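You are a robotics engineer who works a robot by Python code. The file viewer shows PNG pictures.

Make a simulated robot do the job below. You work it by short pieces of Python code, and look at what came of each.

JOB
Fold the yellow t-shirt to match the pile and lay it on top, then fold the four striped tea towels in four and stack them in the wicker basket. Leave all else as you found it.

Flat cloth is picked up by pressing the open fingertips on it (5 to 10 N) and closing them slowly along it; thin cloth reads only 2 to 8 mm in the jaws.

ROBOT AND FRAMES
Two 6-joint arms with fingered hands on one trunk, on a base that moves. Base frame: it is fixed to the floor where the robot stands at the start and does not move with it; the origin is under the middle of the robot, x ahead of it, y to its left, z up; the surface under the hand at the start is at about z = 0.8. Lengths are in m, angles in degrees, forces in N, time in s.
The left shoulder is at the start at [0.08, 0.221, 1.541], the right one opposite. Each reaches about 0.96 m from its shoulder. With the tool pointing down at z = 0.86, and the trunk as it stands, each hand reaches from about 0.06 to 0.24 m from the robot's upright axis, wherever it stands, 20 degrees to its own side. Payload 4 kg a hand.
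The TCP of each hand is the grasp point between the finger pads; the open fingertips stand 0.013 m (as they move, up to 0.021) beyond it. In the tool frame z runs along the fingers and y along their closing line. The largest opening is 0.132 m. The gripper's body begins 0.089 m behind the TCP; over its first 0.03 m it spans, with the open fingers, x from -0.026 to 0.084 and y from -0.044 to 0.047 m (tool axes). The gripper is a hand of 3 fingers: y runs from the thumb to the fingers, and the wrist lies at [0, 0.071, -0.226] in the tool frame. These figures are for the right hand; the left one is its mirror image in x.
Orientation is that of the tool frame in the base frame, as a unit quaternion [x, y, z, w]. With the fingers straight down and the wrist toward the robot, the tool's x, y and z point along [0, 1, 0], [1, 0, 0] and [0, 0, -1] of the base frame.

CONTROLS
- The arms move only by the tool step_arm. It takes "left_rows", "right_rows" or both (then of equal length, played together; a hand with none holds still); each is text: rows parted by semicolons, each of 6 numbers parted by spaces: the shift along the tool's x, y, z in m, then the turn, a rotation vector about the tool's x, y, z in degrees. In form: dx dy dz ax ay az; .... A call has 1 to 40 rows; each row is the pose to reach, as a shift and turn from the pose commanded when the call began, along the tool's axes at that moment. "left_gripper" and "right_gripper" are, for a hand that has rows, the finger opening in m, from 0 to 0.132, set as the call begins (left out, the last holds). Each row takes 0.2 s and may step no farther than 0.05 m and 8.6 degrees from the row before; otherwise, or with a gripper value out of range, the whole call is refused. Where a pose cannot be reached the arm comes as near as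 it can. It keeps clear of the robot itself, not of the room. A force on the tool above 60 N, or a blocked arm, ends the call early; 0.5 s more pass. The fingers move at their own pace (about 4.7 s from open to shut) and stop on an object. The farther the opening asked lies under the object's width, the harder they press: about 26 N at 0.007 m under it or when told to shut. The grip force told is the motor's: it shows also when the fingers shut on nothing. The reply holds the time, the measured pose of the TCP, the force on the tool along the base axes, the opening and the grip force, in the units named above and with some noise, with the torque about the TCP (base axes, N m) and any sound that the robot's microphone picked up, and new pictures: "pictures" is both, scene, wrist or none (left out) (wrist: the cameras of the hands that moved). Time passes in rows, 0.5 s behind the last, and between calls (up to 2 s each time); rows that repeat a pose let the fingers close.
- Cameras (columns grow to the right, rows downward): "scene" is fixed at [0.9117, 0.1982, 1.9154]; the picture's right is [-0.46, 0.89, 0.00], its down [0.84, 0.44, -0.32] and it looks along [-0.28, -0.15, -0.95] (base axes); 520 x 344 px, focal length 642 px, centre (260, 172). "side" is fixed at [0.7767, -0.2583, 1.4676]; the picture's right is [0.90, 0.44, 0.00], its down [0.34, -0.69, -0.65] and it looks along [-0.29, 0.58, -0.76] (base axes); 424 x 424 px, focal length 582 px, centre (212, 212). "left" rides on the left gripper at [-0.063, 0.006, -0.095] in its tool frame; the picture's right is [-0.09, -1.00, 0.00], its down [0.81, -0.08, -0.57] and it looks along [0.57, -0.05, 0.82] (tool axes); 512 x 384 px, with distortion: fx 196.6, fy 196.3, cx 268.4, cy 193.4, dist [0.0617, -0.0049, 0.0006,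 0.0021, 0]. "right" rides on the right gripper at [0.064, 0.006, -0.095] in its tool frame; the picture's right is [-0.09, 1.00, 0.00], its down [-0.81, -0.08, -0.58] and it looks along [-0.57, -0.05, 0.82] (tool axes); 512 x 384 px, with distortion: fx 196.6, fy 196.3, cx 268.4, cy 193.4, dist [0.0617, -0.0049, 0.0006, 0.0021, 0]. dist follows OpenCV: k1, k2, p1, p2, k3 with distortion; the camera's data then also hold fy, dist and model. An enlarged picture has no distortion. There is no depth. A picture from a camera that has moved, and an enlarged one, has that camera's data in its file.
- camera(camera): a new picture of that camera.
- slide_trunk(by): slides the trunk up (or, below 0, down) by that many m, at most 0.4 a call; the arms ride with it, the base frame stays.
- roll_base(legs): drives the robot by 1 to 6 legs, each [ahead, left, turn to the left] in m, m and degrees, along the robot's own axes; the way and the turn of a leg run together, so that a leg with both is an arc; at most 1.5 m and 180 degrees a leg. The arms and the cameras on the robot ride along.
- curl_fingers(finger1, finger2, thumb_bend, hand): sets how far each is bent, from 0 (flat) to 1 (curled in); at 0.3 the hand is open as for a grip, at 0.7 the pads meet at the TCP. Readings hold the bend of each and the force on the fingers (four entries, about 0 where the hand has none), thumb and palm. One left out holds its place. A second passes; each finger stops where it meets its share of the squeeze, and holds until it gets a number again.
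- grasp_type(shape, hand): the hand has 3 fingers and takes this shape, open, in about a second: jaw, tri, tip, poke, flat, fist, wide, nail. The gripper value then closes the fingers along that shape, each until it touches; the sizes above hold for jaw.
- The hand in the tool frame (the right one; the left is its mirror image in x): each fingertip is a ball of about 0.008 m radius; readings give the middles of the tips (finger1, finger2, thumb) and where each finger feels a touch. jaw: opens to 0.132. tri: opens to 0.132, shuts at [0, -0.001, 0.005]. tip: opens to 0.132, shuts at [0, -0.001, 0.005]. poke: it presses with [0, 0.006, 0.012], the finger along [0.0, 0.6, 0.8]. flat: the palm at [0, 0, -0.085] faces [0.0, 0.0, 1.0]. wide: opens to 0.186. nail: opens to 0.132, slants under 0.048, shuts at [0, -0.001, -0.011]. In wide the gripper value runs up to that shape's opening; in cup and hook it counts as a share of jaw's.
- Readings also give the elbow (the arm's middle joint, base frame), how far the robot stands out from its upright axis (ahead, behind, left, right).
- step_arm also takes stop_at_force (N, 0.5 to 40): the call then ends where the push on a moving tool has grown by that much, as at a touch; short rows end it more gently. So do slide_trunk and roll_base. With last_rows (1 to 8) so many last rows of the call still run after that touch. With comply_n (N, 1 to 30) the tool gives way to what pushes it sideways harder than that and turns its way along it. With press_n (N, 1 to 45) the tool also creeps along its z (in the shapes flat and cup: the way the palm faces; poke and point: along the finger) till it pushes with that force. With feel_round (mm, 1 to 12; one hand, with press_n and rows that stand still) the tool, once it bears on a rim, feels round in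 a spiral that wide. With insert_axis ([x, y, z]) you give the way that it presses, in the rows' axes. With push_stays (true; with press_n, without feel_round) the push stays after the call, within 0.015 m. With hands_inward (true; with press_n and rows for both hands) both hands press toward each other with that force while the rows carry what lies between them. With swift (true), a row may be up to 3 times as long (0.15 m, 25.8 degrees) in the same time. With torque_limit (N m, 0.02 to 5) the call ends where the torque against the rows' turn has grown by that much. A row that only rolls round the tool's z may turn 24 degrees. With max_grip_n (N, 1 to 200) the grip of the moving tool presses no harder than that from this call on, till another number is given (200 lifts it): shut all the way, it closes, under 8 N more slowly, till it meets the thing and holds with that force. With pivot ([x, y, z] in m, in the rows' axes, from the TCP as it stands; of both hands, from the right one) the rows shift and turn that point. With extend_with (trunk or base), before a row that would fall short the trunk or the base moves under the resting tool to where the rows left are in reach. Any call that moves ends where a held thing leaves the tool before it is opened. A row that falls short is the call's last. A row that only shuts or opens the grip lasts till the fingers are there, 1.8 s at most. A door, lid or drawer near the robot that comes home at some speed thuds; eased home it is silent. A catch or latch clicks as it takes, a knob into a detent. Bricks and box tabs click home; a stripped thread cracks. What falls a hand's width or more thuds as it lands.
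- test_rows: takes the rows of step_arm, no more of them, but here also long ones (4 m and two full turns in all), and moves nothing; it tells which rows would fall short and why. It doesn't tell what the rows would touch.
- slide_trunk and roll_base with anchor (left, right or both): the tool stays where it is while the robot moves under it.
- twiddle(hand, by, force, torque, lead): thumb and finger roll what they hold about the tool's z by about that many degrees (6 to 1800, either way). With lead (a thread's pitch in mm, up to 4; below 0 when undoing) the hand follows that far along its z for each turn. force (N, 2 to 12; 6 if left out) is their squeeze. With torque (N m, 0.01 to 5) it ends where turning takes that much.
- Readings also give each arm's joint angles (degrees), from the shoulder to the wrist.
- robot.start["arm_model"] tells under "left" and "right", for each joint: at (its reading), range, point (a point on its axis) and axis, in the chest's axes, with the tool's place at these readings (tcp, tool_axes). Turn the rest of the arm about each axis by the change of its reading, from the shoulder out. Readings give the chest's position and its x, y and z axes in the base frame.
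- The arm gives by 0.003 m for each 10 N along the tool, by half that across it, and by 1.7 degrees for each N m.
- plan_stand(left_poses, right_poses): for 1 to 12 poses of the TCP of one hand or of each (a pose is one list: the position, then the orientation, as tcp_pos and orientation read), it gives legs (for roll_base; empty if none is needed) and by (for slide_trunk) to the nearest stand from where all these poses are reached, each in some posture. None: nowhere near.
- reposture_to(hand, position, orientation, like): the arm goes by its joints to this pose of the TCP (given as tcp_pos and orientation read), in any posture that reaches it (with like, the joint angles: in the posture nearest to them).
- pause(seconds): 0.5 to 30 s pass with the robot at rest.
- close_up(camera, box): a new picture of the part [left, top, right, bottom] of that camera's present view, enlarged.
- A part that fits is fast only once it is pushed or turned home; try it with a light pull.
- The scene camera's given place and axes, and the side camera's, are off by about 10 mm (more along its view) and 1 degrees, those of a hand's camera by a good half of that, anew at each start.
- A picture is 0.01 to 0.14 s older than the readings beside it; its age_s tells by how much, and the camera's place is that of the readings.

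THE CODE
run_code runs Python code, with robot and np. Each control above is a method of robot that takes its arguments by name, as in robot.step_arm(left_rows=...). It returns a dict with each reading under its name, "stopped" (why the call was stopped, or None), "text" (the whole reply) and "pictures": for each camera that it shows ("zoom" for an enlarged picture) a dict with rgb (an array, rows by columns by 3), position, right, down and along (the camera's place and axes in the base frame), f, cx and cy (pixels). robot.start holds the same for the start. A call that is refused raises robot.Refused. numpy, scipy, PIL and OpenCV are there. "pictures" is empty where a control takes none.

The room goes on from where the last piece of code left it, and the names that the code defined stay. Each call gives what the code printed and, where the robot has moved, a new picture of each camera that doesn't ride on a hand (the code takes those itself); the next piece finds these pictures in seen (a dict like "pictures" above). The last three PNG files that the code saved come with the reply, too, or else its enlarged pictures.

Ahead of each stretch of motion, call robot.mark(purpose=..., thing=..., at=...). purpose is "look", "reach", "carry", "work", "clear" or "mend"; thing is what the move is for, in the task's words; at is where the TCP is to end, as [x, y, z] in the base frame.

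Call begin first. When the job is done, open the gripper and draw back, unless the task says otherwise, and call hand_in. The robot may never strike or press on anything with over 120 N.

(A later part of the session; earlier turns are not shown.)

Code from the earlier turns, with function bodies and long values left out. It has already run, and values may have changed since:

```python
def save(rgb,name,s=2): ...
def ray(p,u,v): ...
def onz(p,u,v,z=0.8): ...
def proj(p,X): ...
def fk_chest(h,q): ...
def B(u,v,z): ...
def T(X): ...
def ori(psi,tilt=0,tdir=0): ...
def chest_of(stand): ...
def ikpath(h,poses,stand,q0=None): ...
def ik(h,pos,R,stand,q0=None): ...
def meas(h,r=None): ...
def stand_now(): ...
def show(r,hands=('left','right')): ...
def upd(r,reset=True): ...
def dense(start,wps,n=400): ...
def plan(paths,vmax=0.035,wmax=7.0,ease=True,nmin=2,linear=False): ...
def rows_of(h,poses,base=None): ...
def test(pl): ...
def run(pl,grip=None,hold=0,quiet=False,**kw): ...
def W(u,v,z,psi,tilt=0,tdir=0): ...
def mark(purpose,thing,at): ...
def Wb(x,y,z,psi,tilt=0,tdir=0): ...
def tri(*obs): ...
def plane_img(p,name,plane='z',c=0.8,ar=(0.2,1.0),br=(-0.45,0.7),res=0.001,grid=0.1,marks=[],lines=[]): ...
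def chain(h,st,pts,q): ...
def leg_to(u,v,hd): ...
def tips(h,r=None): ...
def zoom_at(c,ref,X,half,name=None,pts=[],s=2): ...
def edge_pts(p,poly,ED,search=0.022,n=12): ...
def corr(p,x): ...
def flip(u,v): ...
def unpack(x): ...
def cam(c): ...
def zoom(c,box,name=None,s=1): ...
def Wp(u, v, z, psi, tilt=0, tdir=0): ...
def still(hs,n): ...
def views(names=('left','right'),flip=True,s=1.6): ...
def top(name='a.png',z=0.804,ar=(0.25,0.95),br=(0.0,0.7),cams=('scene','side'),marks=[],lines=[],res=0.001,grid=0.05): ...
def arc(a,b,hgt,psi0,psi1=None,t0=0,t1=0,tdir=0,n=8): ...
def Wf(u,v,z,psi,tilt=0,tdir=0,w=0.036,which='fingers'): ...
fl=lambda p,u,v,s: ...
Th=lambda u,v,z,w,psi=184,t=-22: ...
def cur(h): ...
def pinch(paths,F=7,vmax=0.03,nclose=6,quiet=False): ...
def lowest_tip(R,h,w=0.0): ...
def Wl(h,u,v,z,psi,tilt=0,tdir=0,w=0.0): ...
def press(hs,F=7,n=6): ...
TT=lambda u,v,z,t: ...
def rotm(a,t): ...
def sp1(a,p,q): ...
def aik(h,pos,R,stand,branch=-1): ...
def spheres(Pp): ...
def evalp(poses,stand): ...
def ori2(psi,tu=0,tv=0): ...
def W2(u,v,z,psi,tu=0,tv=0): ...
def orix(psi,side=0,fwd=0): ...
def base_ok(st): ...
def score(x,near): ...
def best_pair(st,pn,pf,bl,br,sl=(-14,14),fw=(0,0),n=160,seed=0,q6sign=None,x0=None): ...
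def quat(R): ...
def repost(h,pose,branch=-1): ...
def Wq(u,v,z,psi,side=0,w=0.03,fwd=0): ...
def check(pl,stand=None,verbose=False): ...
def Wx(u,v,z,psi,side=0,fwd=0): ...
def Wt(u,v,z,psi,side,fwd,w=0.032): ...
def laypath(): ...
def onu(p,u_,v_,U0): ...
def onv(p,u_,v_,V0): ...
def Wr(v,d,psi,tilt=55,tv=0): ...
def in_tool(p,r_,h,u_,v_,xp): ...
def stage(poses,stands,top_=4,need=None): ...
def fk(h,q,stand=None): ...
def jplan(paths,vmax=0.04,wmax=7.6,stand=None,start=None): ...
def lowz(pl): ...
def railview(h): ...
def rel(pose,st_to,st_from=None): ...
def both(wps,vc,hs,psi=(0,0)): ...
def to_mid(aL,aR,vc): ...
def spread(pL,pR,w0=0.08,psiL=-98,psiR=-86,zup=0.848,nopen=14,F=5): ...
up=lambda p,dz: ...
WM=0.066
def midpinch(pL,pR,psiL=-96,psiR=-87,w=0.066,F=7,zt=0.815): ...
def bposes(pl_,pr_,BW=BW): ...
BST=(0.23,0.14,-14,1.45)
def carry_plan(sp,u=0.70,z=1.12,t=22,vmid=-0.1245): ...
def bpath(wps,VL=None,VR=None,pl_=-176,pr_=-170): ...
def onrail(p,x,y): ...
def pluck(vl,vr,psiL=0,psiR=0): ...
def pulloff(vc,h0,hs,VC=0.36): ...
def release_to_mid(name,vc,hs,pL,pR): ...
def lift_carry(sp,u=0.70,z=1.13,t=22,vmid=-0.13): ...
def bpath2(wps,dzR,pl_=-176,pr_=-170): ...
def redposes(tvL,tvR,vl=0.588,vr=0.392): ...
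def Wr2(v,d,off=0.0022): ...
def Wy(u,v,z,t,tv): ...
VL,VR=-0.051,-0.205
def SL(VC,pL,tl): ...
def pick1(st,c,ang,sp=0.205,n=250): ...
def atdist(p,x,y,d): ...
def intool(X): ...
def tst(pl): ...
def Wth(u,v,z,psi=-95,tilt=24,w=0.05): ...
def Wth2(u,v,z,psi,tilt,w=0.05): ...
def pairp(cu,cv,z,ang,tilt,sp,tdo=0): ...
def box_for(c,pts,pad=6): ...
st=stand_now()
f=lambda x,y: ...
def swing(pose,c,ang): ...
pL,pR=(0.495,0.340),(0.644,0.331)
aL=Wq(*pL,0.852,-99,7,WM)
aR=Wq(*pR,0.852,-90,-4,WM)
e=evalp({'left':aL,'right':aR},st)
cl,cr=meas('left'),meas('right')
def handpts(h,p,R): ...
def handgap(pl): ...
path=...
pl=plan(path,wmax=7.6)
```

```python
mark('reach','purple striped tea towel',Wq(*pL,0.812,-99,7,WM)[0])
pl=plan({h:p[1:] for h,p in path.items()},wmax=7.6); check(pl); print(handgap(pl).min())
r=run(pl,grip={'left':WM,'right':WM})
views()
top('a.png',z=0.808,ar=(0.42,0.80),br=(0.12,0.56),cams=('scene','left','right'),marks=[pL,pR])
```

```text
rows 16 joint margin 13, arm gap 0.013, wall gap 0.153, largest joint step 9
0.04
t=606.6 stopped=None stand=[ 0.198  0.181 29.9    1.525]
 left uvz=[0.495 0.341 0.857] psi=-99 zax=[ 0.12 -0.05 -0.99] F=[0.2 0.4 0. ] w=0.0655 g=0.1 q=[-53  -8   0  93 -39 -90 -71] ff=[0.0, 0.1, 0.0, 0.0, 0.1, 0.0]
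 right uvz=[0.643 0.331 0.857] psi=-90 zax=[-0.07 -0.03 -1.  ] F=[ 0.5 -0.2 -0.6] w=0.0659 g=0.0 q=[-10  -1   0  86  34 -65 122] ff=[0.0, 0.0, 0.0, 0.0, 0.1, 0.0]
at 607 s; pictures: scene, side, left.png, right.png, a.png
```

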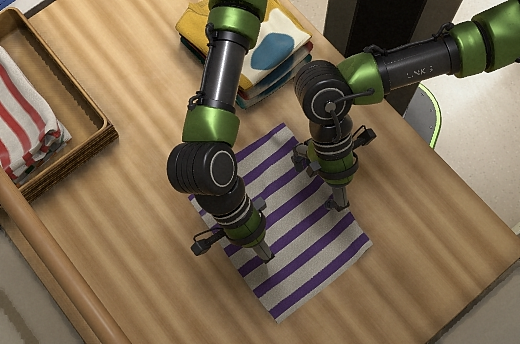

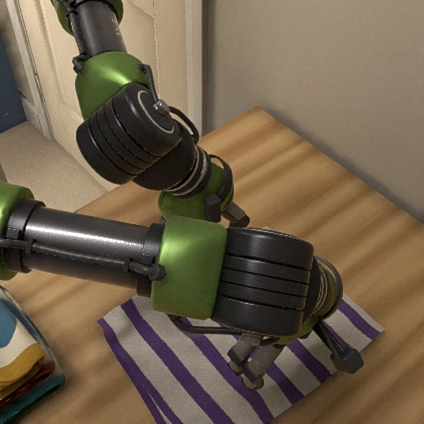

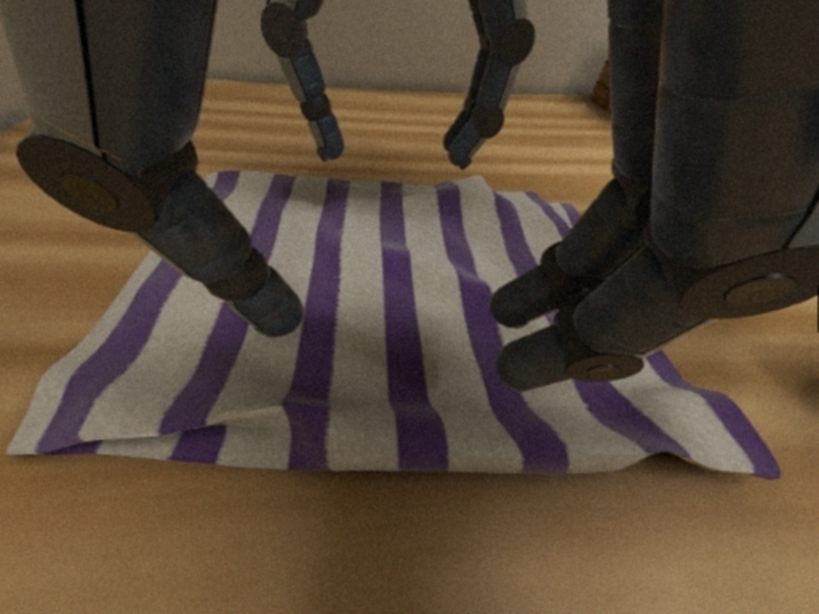

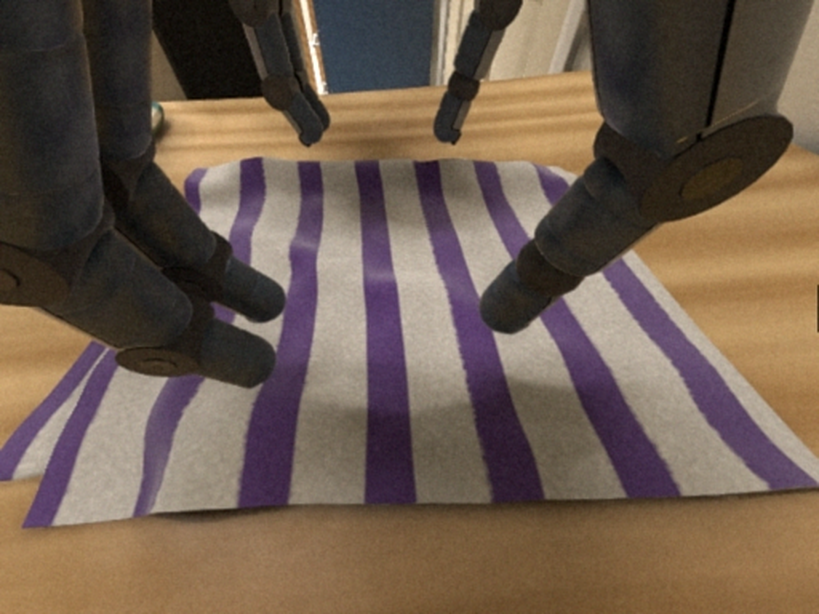

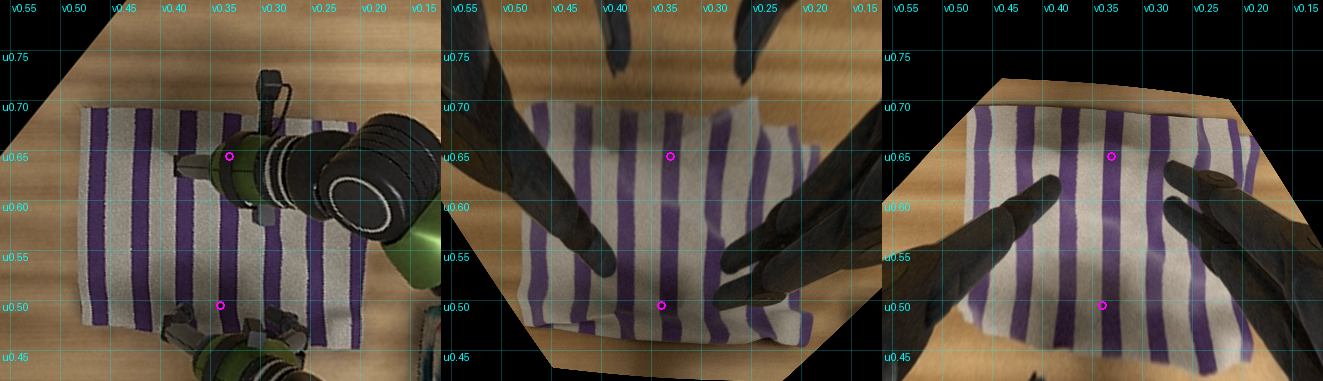

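```python
pL,pR=(0.495,0.340),(0.645,0.332)
mark('reach','purple striped tea towel',Wq(*pL,0.812,-98,6,WM)[0])
r=midpinch(pL,pR,psiL=-98,psiR=-91,w=WM)
views()
top('a.png',z=0.808,ar=(0.42,0.80),br=(0.12,0.56),cams=('scene','left','right'),marks=[pL,pR])
```

```text
t=609.7 stopped=None stand=[ 0.198  0.181 29.9    1.525]
 left uvz=[0.495 0.34  0.816] psi=-98 zax=[ 0.1  -0.04 -0.99] F=[-1.8 -0.4  7.4] w=0.0657 g=0.0 q=[-53  -5   0  83 -38 -86 -67] ff=[0.0, 0.0, 0.1, 0.0, 0.1, 0.0]
 right uvz=[0.646 0.332 0.816] psi=-91 zax=[-0.05 -0.02 -1.  ] F=[-0.2 -2.   7. ] w=0.0652 g=0.1 q=[-10   0   0  78  36 -57 118] ff=[0.0, 0.0, 0.0, 0.0, 0.0, 0.0]
t=615.7 stopped=None stand=[ 0.198  0.181 29.9    1.525]
 left uvz=[0.496 0.34  0.816] psi=-98 zax=[ 0.1  -0.05 -0.99] F=[0.9 1.2 6.9] w=0.0029 g=26.3 q=[-53  -5   0  83 -38 -86 -67] ff=[0.0, 0.0, 0.0, 0.0, 0.0, 0.1]
 right uvz=[0.645 0.332 0.815] psi=-91 zax=[-0.05 -0.02 -1.  ] F=[-0.1 -1.9  7.1] w=0.0046 g=26.2 q=[-10   0   0  78  36 -57 118] ff=[0.0, 0.1, 0.0, 0.1, 0.1, 0.0]
at 616 s; pictures: scene, side, left.png, right.png, a.png
```

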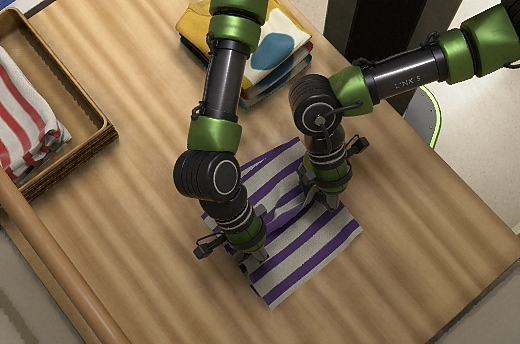

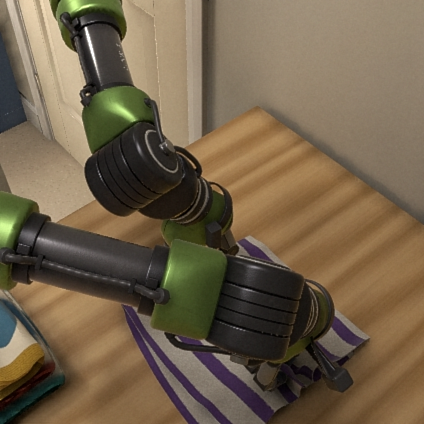

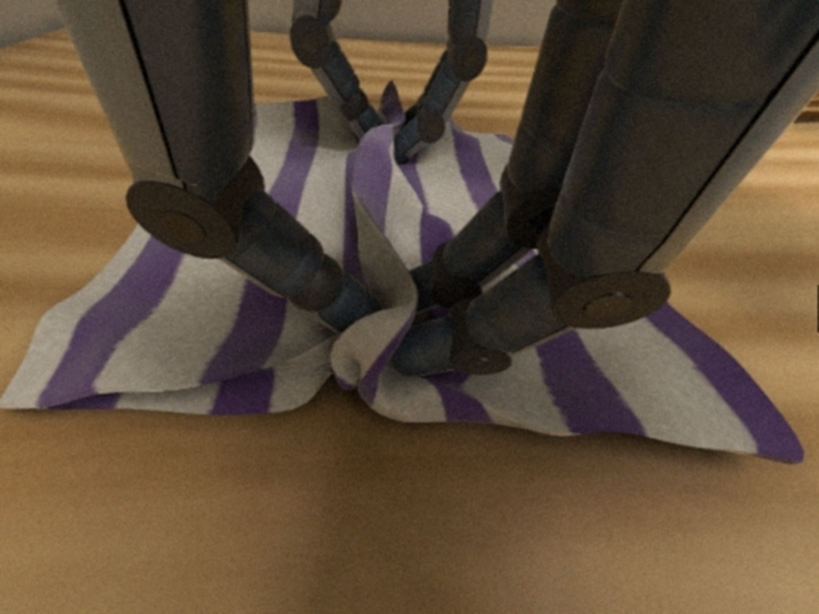

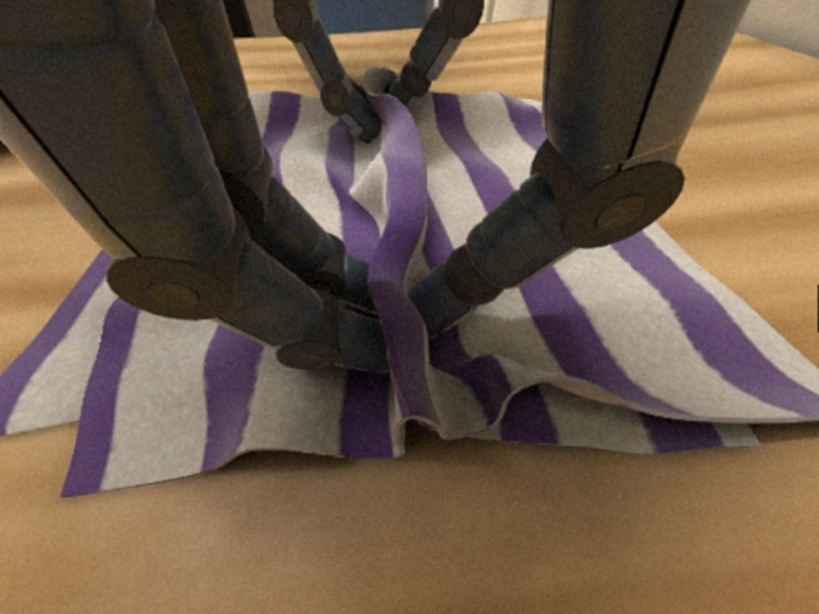

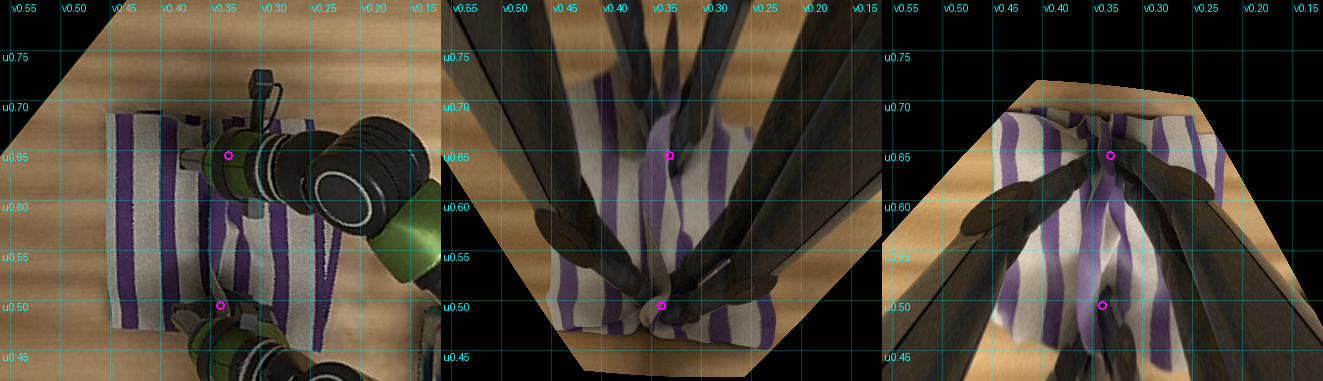

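```python
sp=float(np.linalg.norm(meas('left')[0]-meas('right')[0])); print(sp,BST,VL,VR)
pl=lift_carry(sp,z=1.125); check(pl); print(tst(pl)); print(handgap(pl).min())
print([round(float(np.linalg.norm(a[0]-b[0])),3) for a,b in zip(pl['left'],pl['right'])])
print(np.round(T(pl['left'][-1][0]),3),np.round(T(pl['right'][-1][0]),3), leg_to(*BST[:3]))
```

```text
0.14950963179675084 (0.23, 0.14, -14, 1.45) -0.051 -0.205
rows 17 joint margin 12, arm gap 0.019, wall gap 0.138, largest joint step 5
['every row is in reach']
0.06
[0.149, 0.149, 0.149, 0.149, 0.149, 0.149, 0.149, 0.148, 0.148, 0.149, 0.15, 0.15, 0.15, 0.15, 0.15, 0.15, 0.15]
[0.672 0.366 1.125] [0.775 0.258 1.125] [0.027085244859616536, -0.04575975552661863, -43.9]
at 616 s; pictures: scene, side
```

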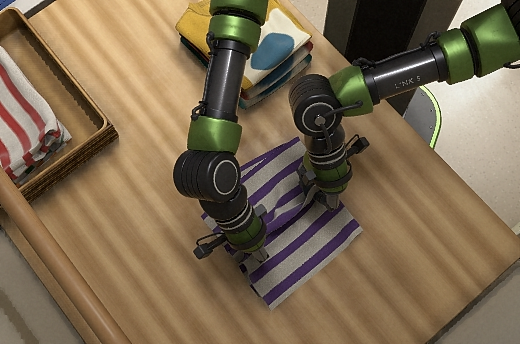

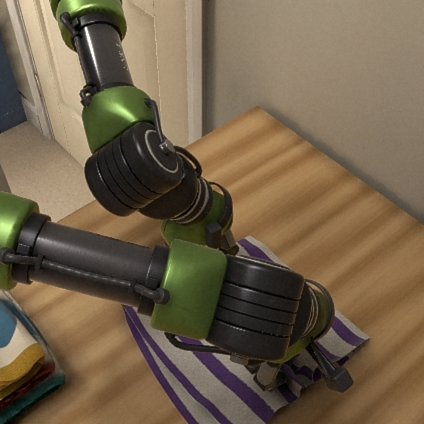

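```python
mark('carry','purple striped tea towel',B(0.81,-0.051,0.88))
r=run(pl)
views()
```

```text
t=619.6 stopped=None stand=[ 0.198  0.181 29.9    1.525]
 left uvz=[0.672 0.366 1.125] psi=-131 zax=[ 0.27  0.26 -0.93] F=[ 0.3 -1.8  0.3] w=0.0027 g=26.2 q=[ -50   14    0  107  -55  -87 -125] ff=[0.1, 0.1, 0.0, 0.0, 0.1, 0.1]
 right uvz=[0.775 0.258 1.124] psi=-123 zax=[ 0.27  0.26 -0.93] F=[-0.9  0.9 -2. ] w=0.0046 g=25.9 q=[  9  -3   0 127  30 -69 147] ff=[0.0, 0.0, 0.1, 0.0, 0.0, 0.1]
at 620 s; pictures: scene, side, left.png, right.png
```

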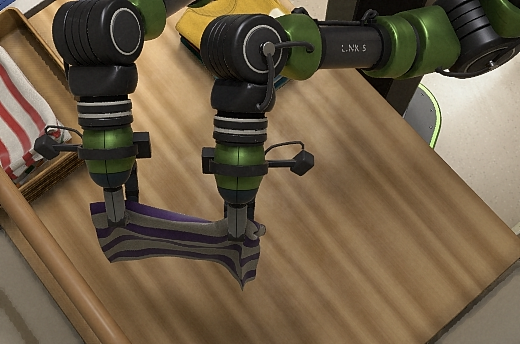

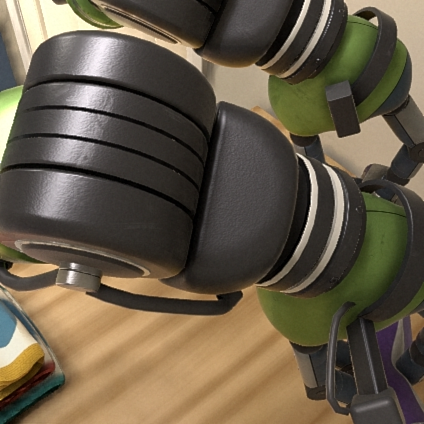

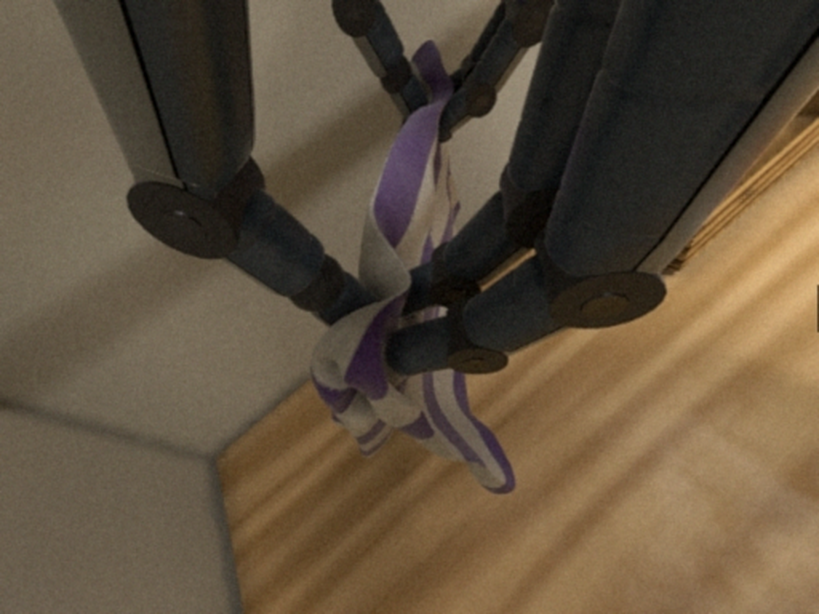

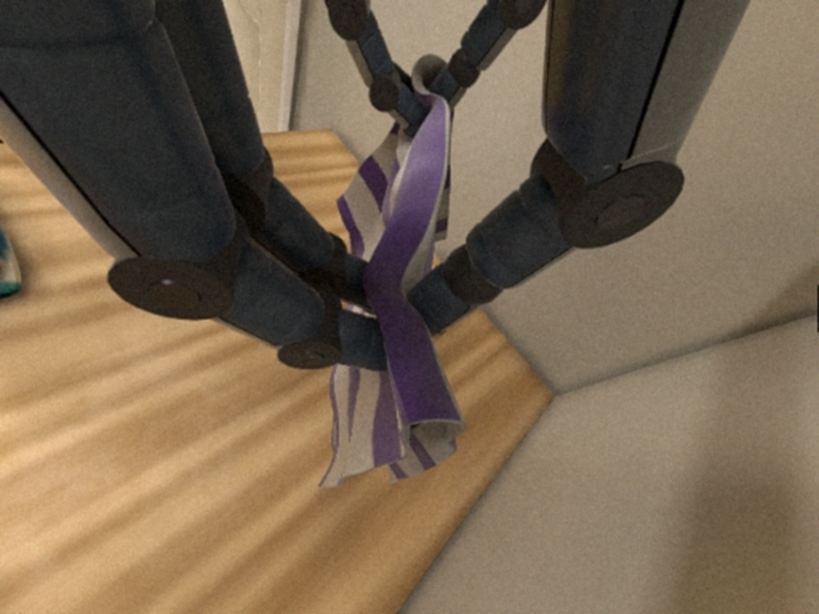

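```python
r=upd(robot.roll_base(legs=[leg_to(*BST[:3])])); show(r)
if not r['stopped']:
    r=upd(robot.slide_trunk(by=BST[3]-stand_now()[3])); show(r)
views()
top('a.png',z=0.85,ar=(0.62,1.0),br=(-0.33,0.08),cams=('scene','left','right'))
```

```text
t=622.5 stopped=None stand=[  0.232   0.136 -14.4     1.525]
 left uvz=[ 0.698 -0.062  1.124] psi=-175 zax=[ 0.37 -0.   -0.93] F=[-0.9 -1.6 -0.3] w=0.0022 g=25.9 q=[ -50   14    0  107  -55  -87 -125] ff=[0.1, 0.0, 0.0, 0.0, 0.1, 0.0]
 right uvz=[ 0.696 -0.211  1.124] psi=-168 zax=[ 0.37 -0.   -0.93] F=[ 0.3  1.6 -1.3] w=0.0048 g=25.9 q=[  9  -3   0 127  30 -69 147] ff=[0.1, 0.1, 0.1, 0.1, 0.1, 0.1]
t=624.7 stopped=None stand=[  0.232   0.136 -14.3     1.45 ]
 left uvz=[ 0.699 -0.063  1.049] psi=-175 zax=[ 0.37 -0.   -0.93] F=[-0.1 -1.5  0.5] w=0.0022 g=26.1 q=[ -50   14    0  107  -55  -87 -125] ff=[0.1, 0.1, 0.1, 0.1, 0.0, 0.0]
 right uvz=[ 0.697 -0.212  1.05 ] psi=-168 zax=[ 0.37 -0.   -0.93] F=[ 0.4  1.6 -1.8] w=0.0048 g=25.8 q=[  9  -3   0 127  30 -70 147] ff=[0.0, 0.0, 0.1, 0.1, 0.1, 0.0]
at 626 s; pictures: scene, side, left.png, right.png, a.png
```

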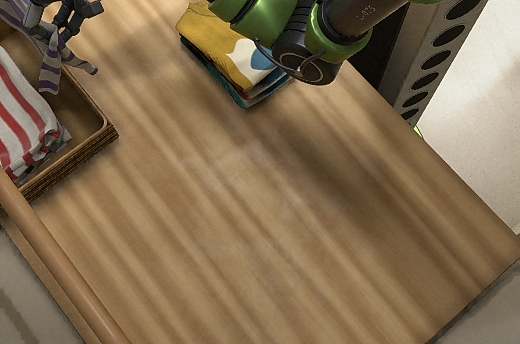

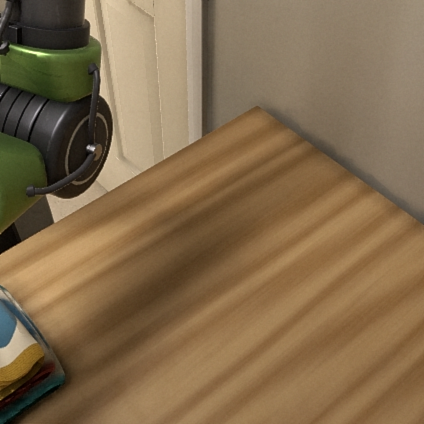

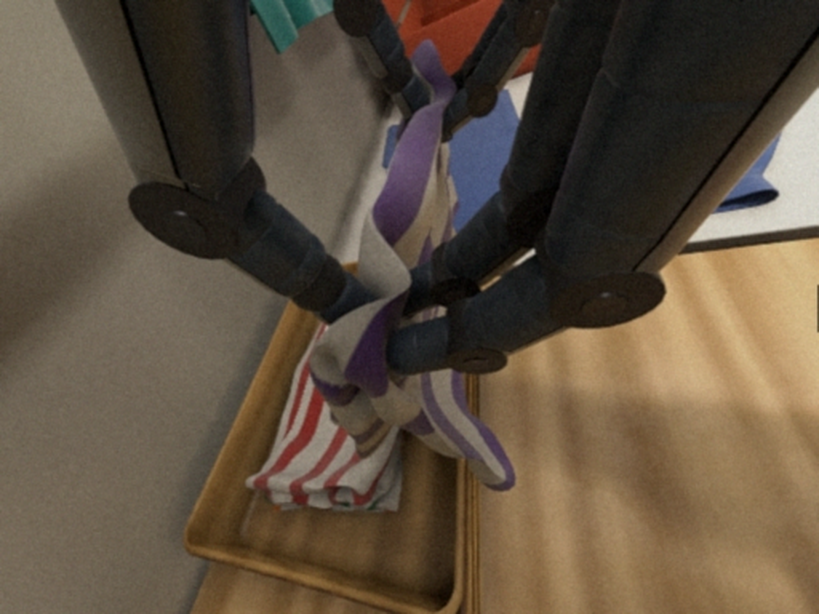

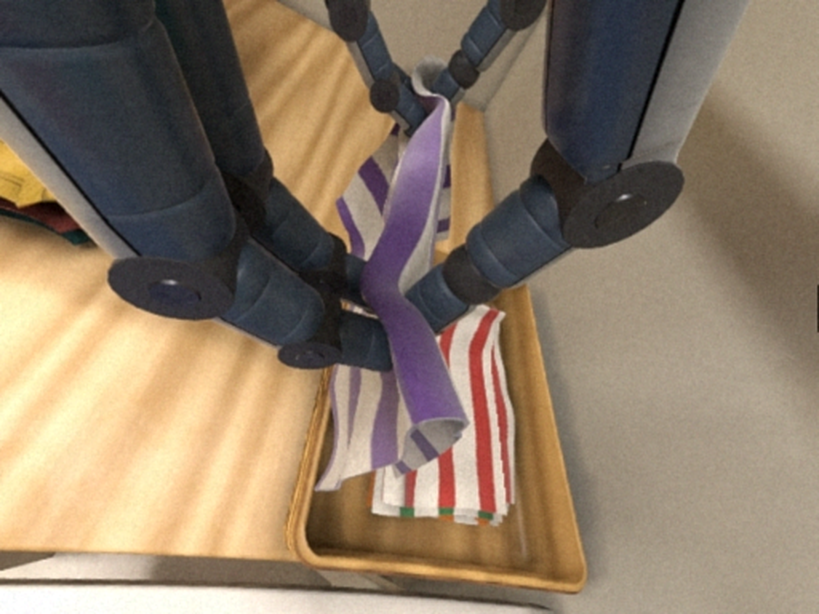

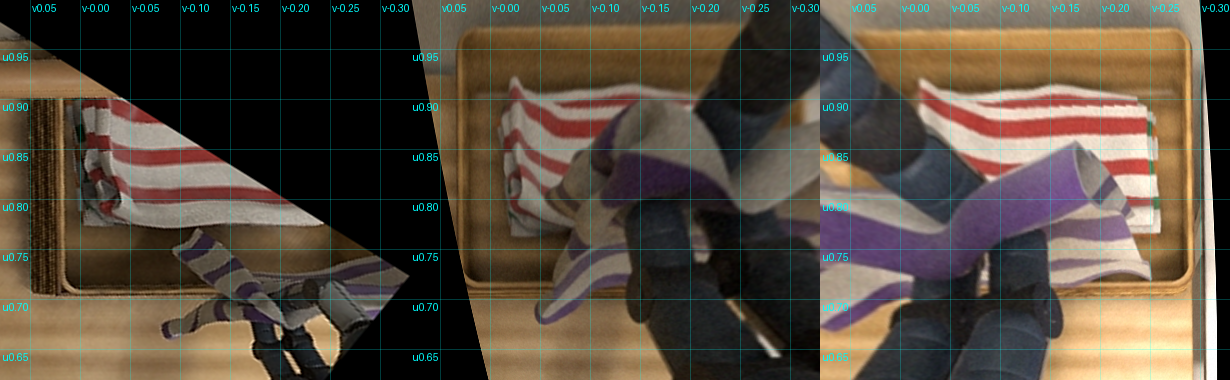

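```python
zs=zoom('scene',[0,0,140,110],'z1.png',2)
zl=zoom('left',[150,40,370,205],None); save(zl['rgb'][::-1,::-1],'z2.png',2)
zr=zoom('right',[170,30,350,165],None); save(zr['rgb'][::-1,::-1],'z3.png',2)
print(zs['rgb'].shape,zl['rgb'].shape,zr['rgb'].shape)
```

```text
(344, 520, 3) (384, 512, 3) (384, 512, 3)
at 626 s; pictures: z1.png, z2.png, z3.png
```

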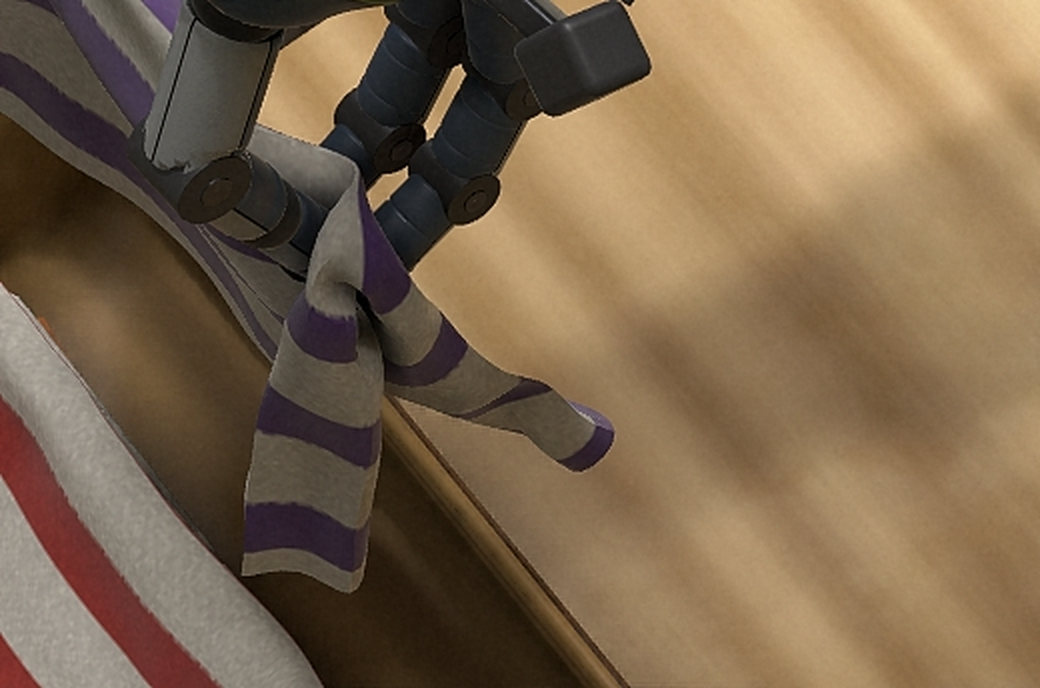

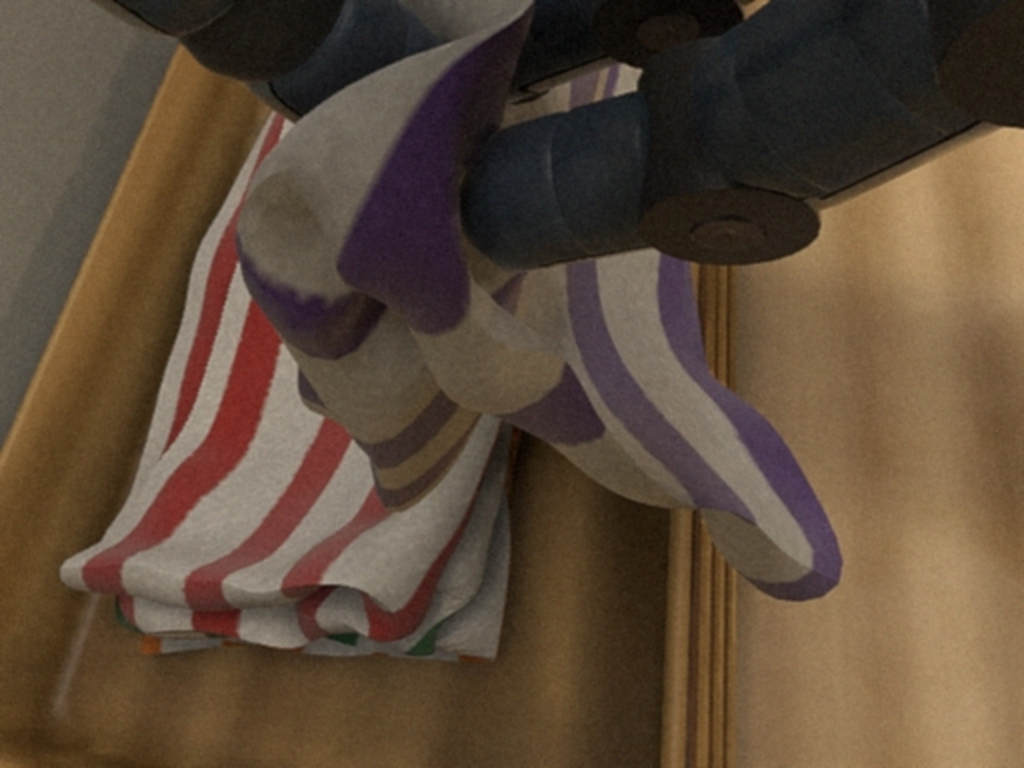

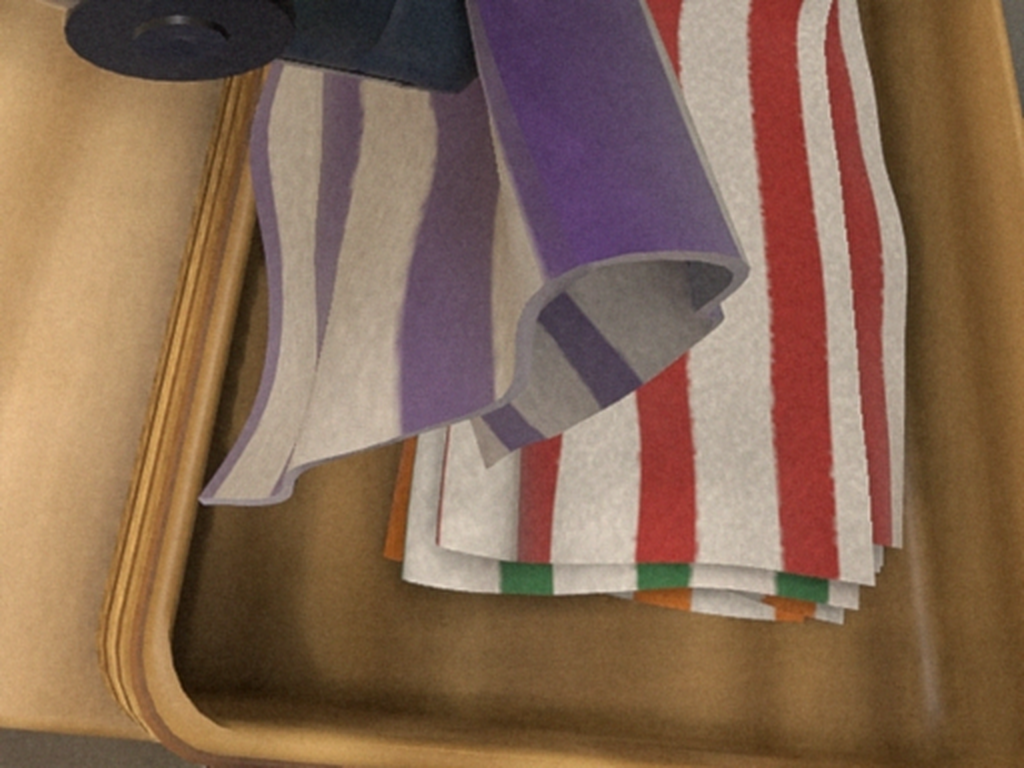

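```python
fz=lambda x,y:(512-x/2,384-y/2)
print('near-left',tri((zs,595/2,450/2),(zl,*fz(815,590))))
print('far-left',tri((zs,352/2,590/2),(zl,*fz(392,510))))
pr_=cam('right'); pl_=cam('left')
print('near-left 2',tri((pr_,*f(339,200)),(zl,*fz(835,560))))
print('red far-left corner',tri((pr_,*f(505,314)),(zl,*fz(65,575))))
for z in (0.90,0.915,0.93):
    print(z,'near-right',np.round(T(onz(zr,*fz(203,500),z)),3),'far-right',np.round(T(onz(zr,*fz(488,467),z)),3))
print([np.round(T(t),3) for t in tips('left')],[np.round(T(t),3) for t in tips('right')])
for nm,xy in (('red right near',(440,547)),('red right far',(875,585)),('red under far',(902,548))):
    print(nm,np.round(T(onz(zr,*fz(*xy),0.84)),3))
```

```text
near-left (array([ 0.676, -0.034,  0.937]), [0.0012, 0.0012])
far-left (array([ 0.752, -0.035,  0.948]), [0.0008, 0.0008])
near-left 2 (array([ 0.671, -0.038,  0.941]), [0.0003, 0.0003])
red far-left corner (array([ 0.92 , -0.022,  0.851]), [0.0, 0.0])
0.9 near-right [ 0.712 -0.254  0.9  ] far-right [ 0.765 -0.241  0.9  ]
0.915 near-right [ 0.709 -0.255  0.915] far-right [ 0.759 -0.243  0.915]
0.93 near-right [ 0.707 -0.256  0.93 ] far-right [ 0.753 -0.245  0.93 ]
[array([ 0.695, -0.052,  1.044]), array([ 0.7  , -0.074,  1.045]), array([ 0.712, -0.062,  1.05 ])] [array([ 0.699, -0.224,  1.048]), array([ 0.695, -0.2  ,  1.043]), array([ 0.711, -0.209,  1.054])]
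red right near [ 0.779 -0.252  0.84 ]
red right far [ 0.902 -0.245  0.84 ]
red under far [ 0.912 -0.236  0.84 ]
at 626 s; pictures: none, as the robot has not moved
```

```python
VL,VR=-0.053,-0.202
def bp3(wl,wr,pl_=-176,pr_=-172):
    return {'left':[W(u,VL,z,pl_,t) for u,z,t in wl],'right':[W(u,VR,z,pr_,t) for u,z,t in wr]}
pl=plan(bp3([(0.80,1.04,29),(0.895,1.012,37),(0.914,0.982,40)],[(0.795,1.04,29),(0.885,1.01,37),(0.90,0.978,40)]),vmax=0.024)
check(pl); o=tst(pl); print(o, handgap(pl).min())
if o==['every row is in reach']:
    r=run(pl)
    views()
    zs=zoom('scene',[0,60,140,200],'z1.png',2)
```

```text
rows 12 joint margin 20, arm gap 0.022, wall gap 0.018, largest joint step 6
['every row is in reach'] 0.059
t=628.6 stopped=None stand=[  0.232   0.136 -14.3     1.45 ]
 left uvz=[ 0.913 -0.053  0.982] psi=-175 zax=[ 0.64 -0.   -0.77] F=[-1.4 -1.5  0.5] w=0.0024 g=26.1 q=[ -33   23    0   73  -73  -52 -102] ff=[0.0, 0.0, 0.1, 0.1, 0.0, 0.0]
 right uvz=[ 0.899 -0.201  0.977] psi=-170 zax=[ 0.64 -0.   -0.77] F=[ 0.3  1.3 -2.3] w=0.0048 g=26.2 q=[  0  13   0  86  46 -27 129] ff=[0.1, 0.0, 0.0, 0.0, 0.0, 0.0]
at 630 s; pictures: scene, side, left.png, right.png, z1.png
```

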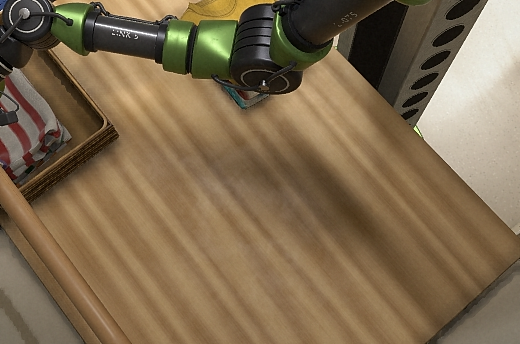

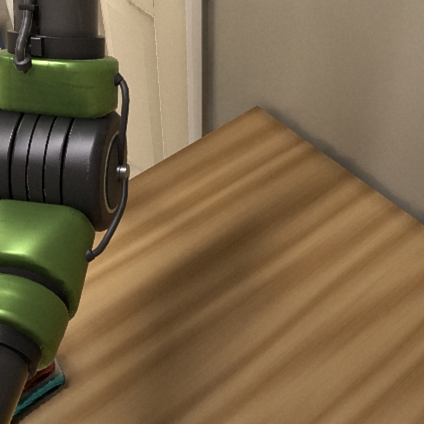

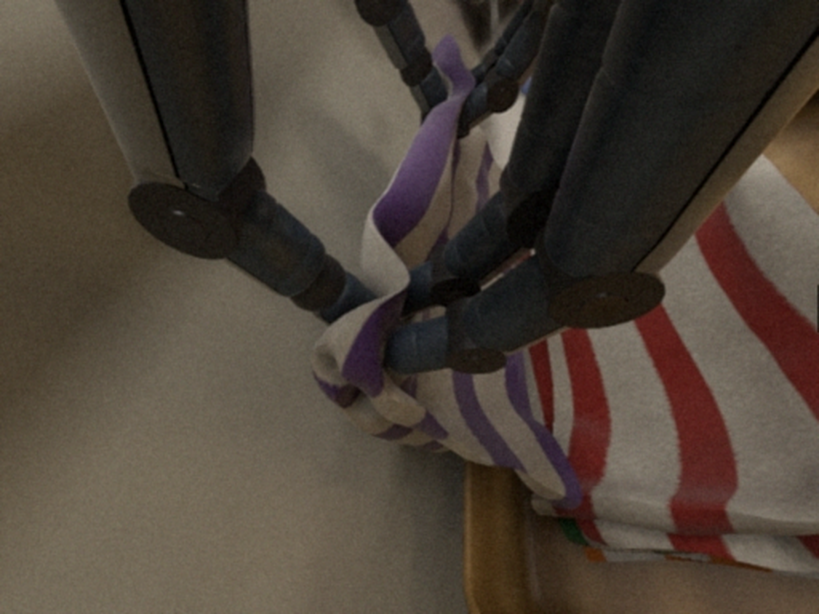

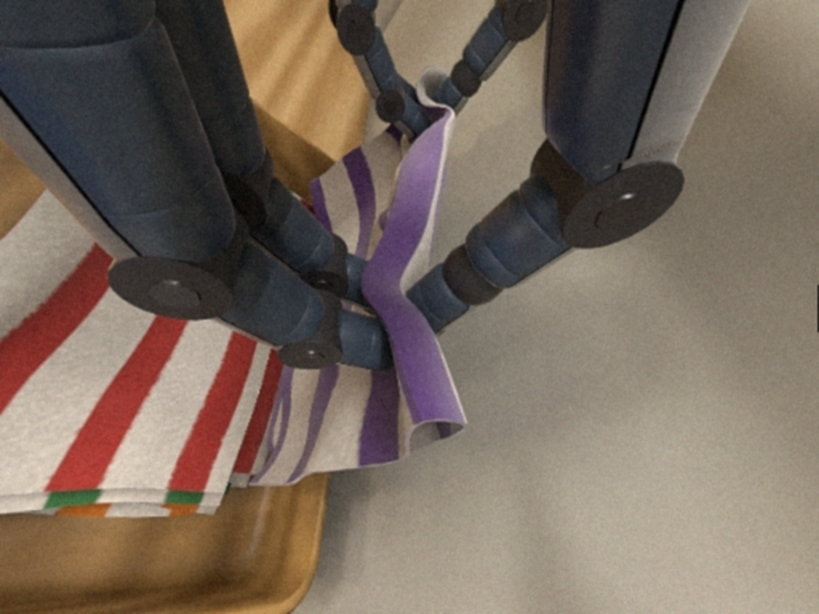

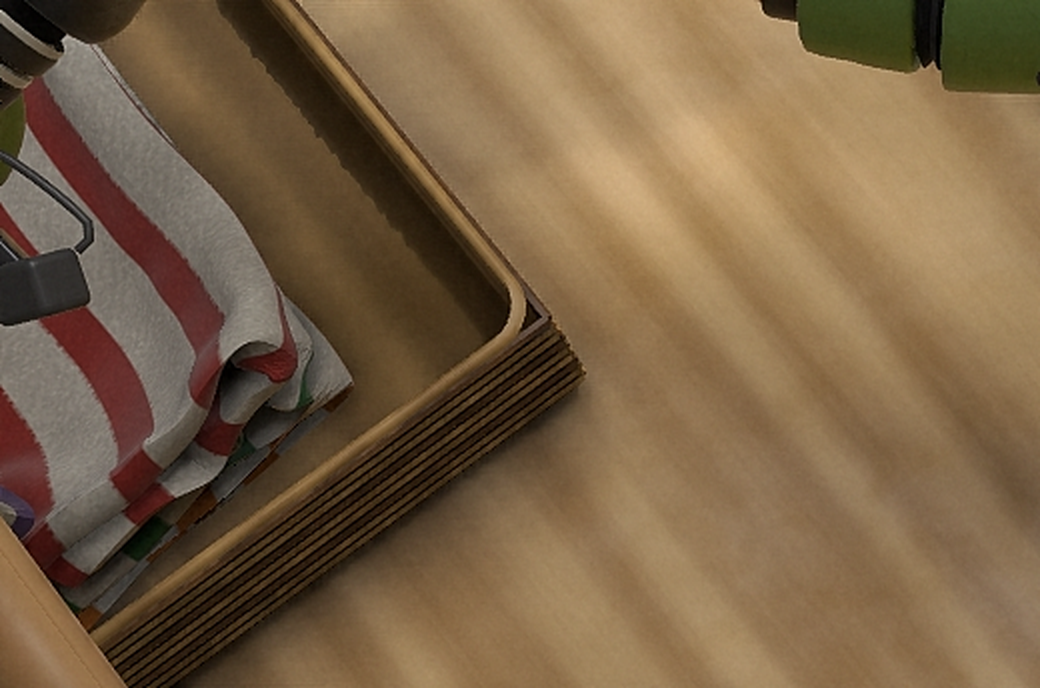

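```python
pr_=cam('right'); pl_=cam('left')
print('near-left',tri((zs,25/2,520/2),(pl_,*f(577,500))), tri((pr_,*f(311,182)),(pl_,*f(581,492))))
for z in (0.84,0.85,0.86): print(z,np.round(T(onz(pr_,*f(250,483),z)),3))
zl=zoom('left',[100,20,320,185],None); save(zl['rgb'][::-1,::-1],'z2.png',2)
zr=zoom('right',[220,40,420,190],None); save(zr['rgb'][::-1,::-1],'z3.png',2)
```

```text
near-left (array([ 0.894, -0.02 ,  0.875]), [0.0001, 0.0001]) (array([ 0.892, -0.024,  0.874]), [0.0003, 0.0003])
0.84 [ 0.919 -0.24   0.84 ]
0.85 [ 0.915 -0.241  0.85 ]
0.86 [ 0.912 -0.242  0.86 ]
at 630 s; pictures: z2.png, z3.png
```

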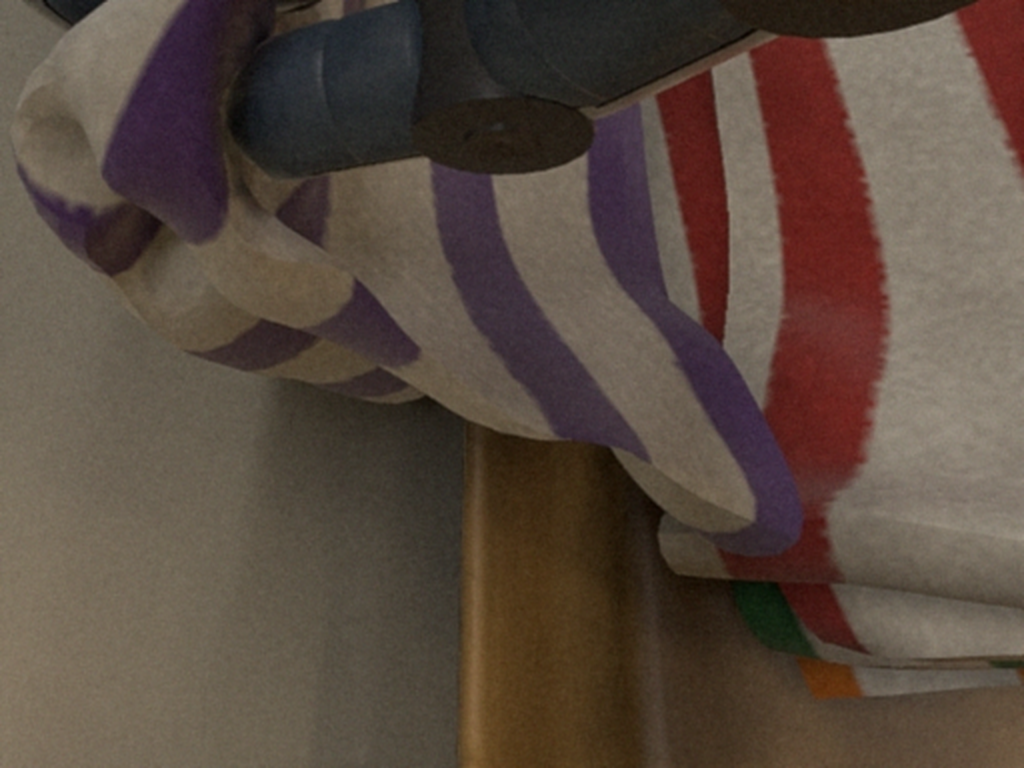

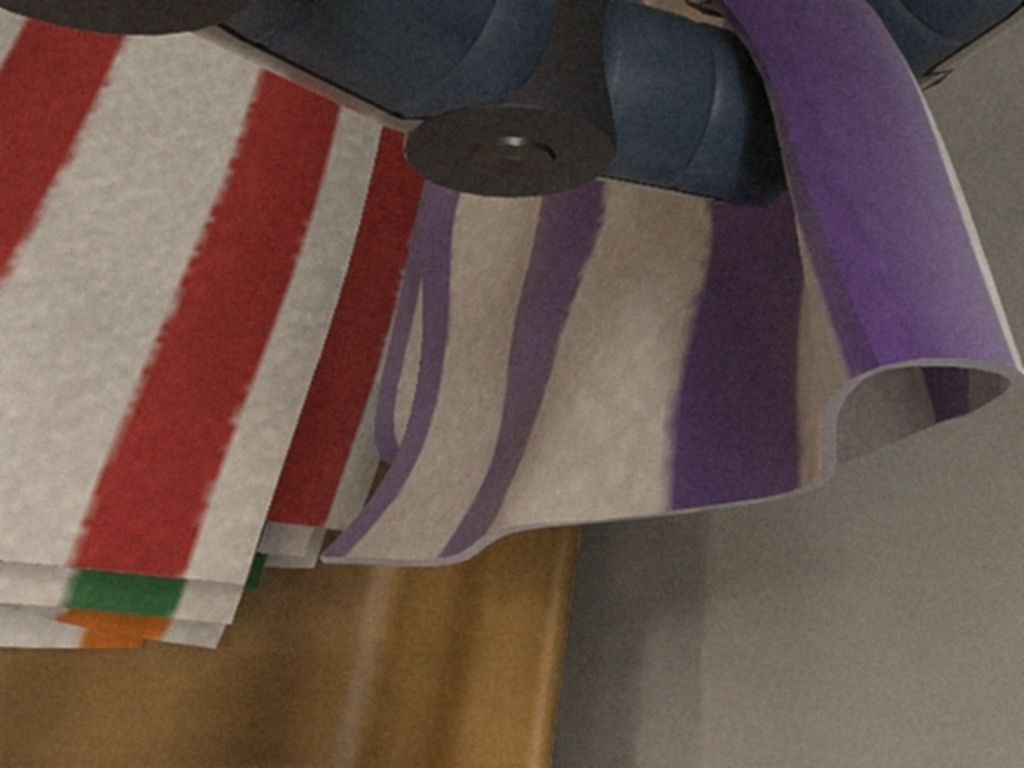

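```python
VL,VR=-0.053,-0.2005
wl=[(0.918,0.968,40),(0.88,0.964,38),(0.84,0.950,35),(0.813,0.921,32),(0.799,0.887,29)]
wr=[(0.90,0.953,40),(0.87,0.946,38),(0.838,0.929,35),(0.815,0.899,32),(0.802,0.868,29)]
pl=plan(bp3(wl,wr),vmax=0.016); check(pl); o=tst(pl); print(o,handgap(pl).min())
if o==['every row is in reach']:
    mark('carry','purple striped tea towel',B(0.799,VL,0.887))
    r=run(pl)
    views()
    top('a.png',z=0.86,ar=(0.66,1.0),br=(-0.33,0.08),cams=('scene','left','right'))
```

```text
rows 14 joint margin 44, arm gap 0.021, wall gap 0.014, largest joint step 4
['every row is in reach'] 0.059
t=632.8 stopped=None stand=[  0.232   0.136 -14.3     1.45 ]
 left uvz=[ 0.8   -0.053  0.887] psi=-175 zax=[ 0.49 -0.   -0.87] F=[ 0.1 -0.7  0. ] w=0.0024 g=26.2 q=[-41  14   0  74 -67 -60 -99] ff=[0.0, 0.1, 0.0, 0.0, 0.0, 0.0]
 right uvz=[ 0.803 -0.201  0.868] psi=-171 zax=[ 0.49  0.   -0.87] F=[ 0.3  1.3 -1.5] w=0.0048 g=26.1 q=[  2   3   0  86  47 -30 124] ff=[0.1, 0.0, 0.0, 0.1, 0.0, 0.0]
at 633 s; pictures: scene, side, left.png, right.png, a.png
```

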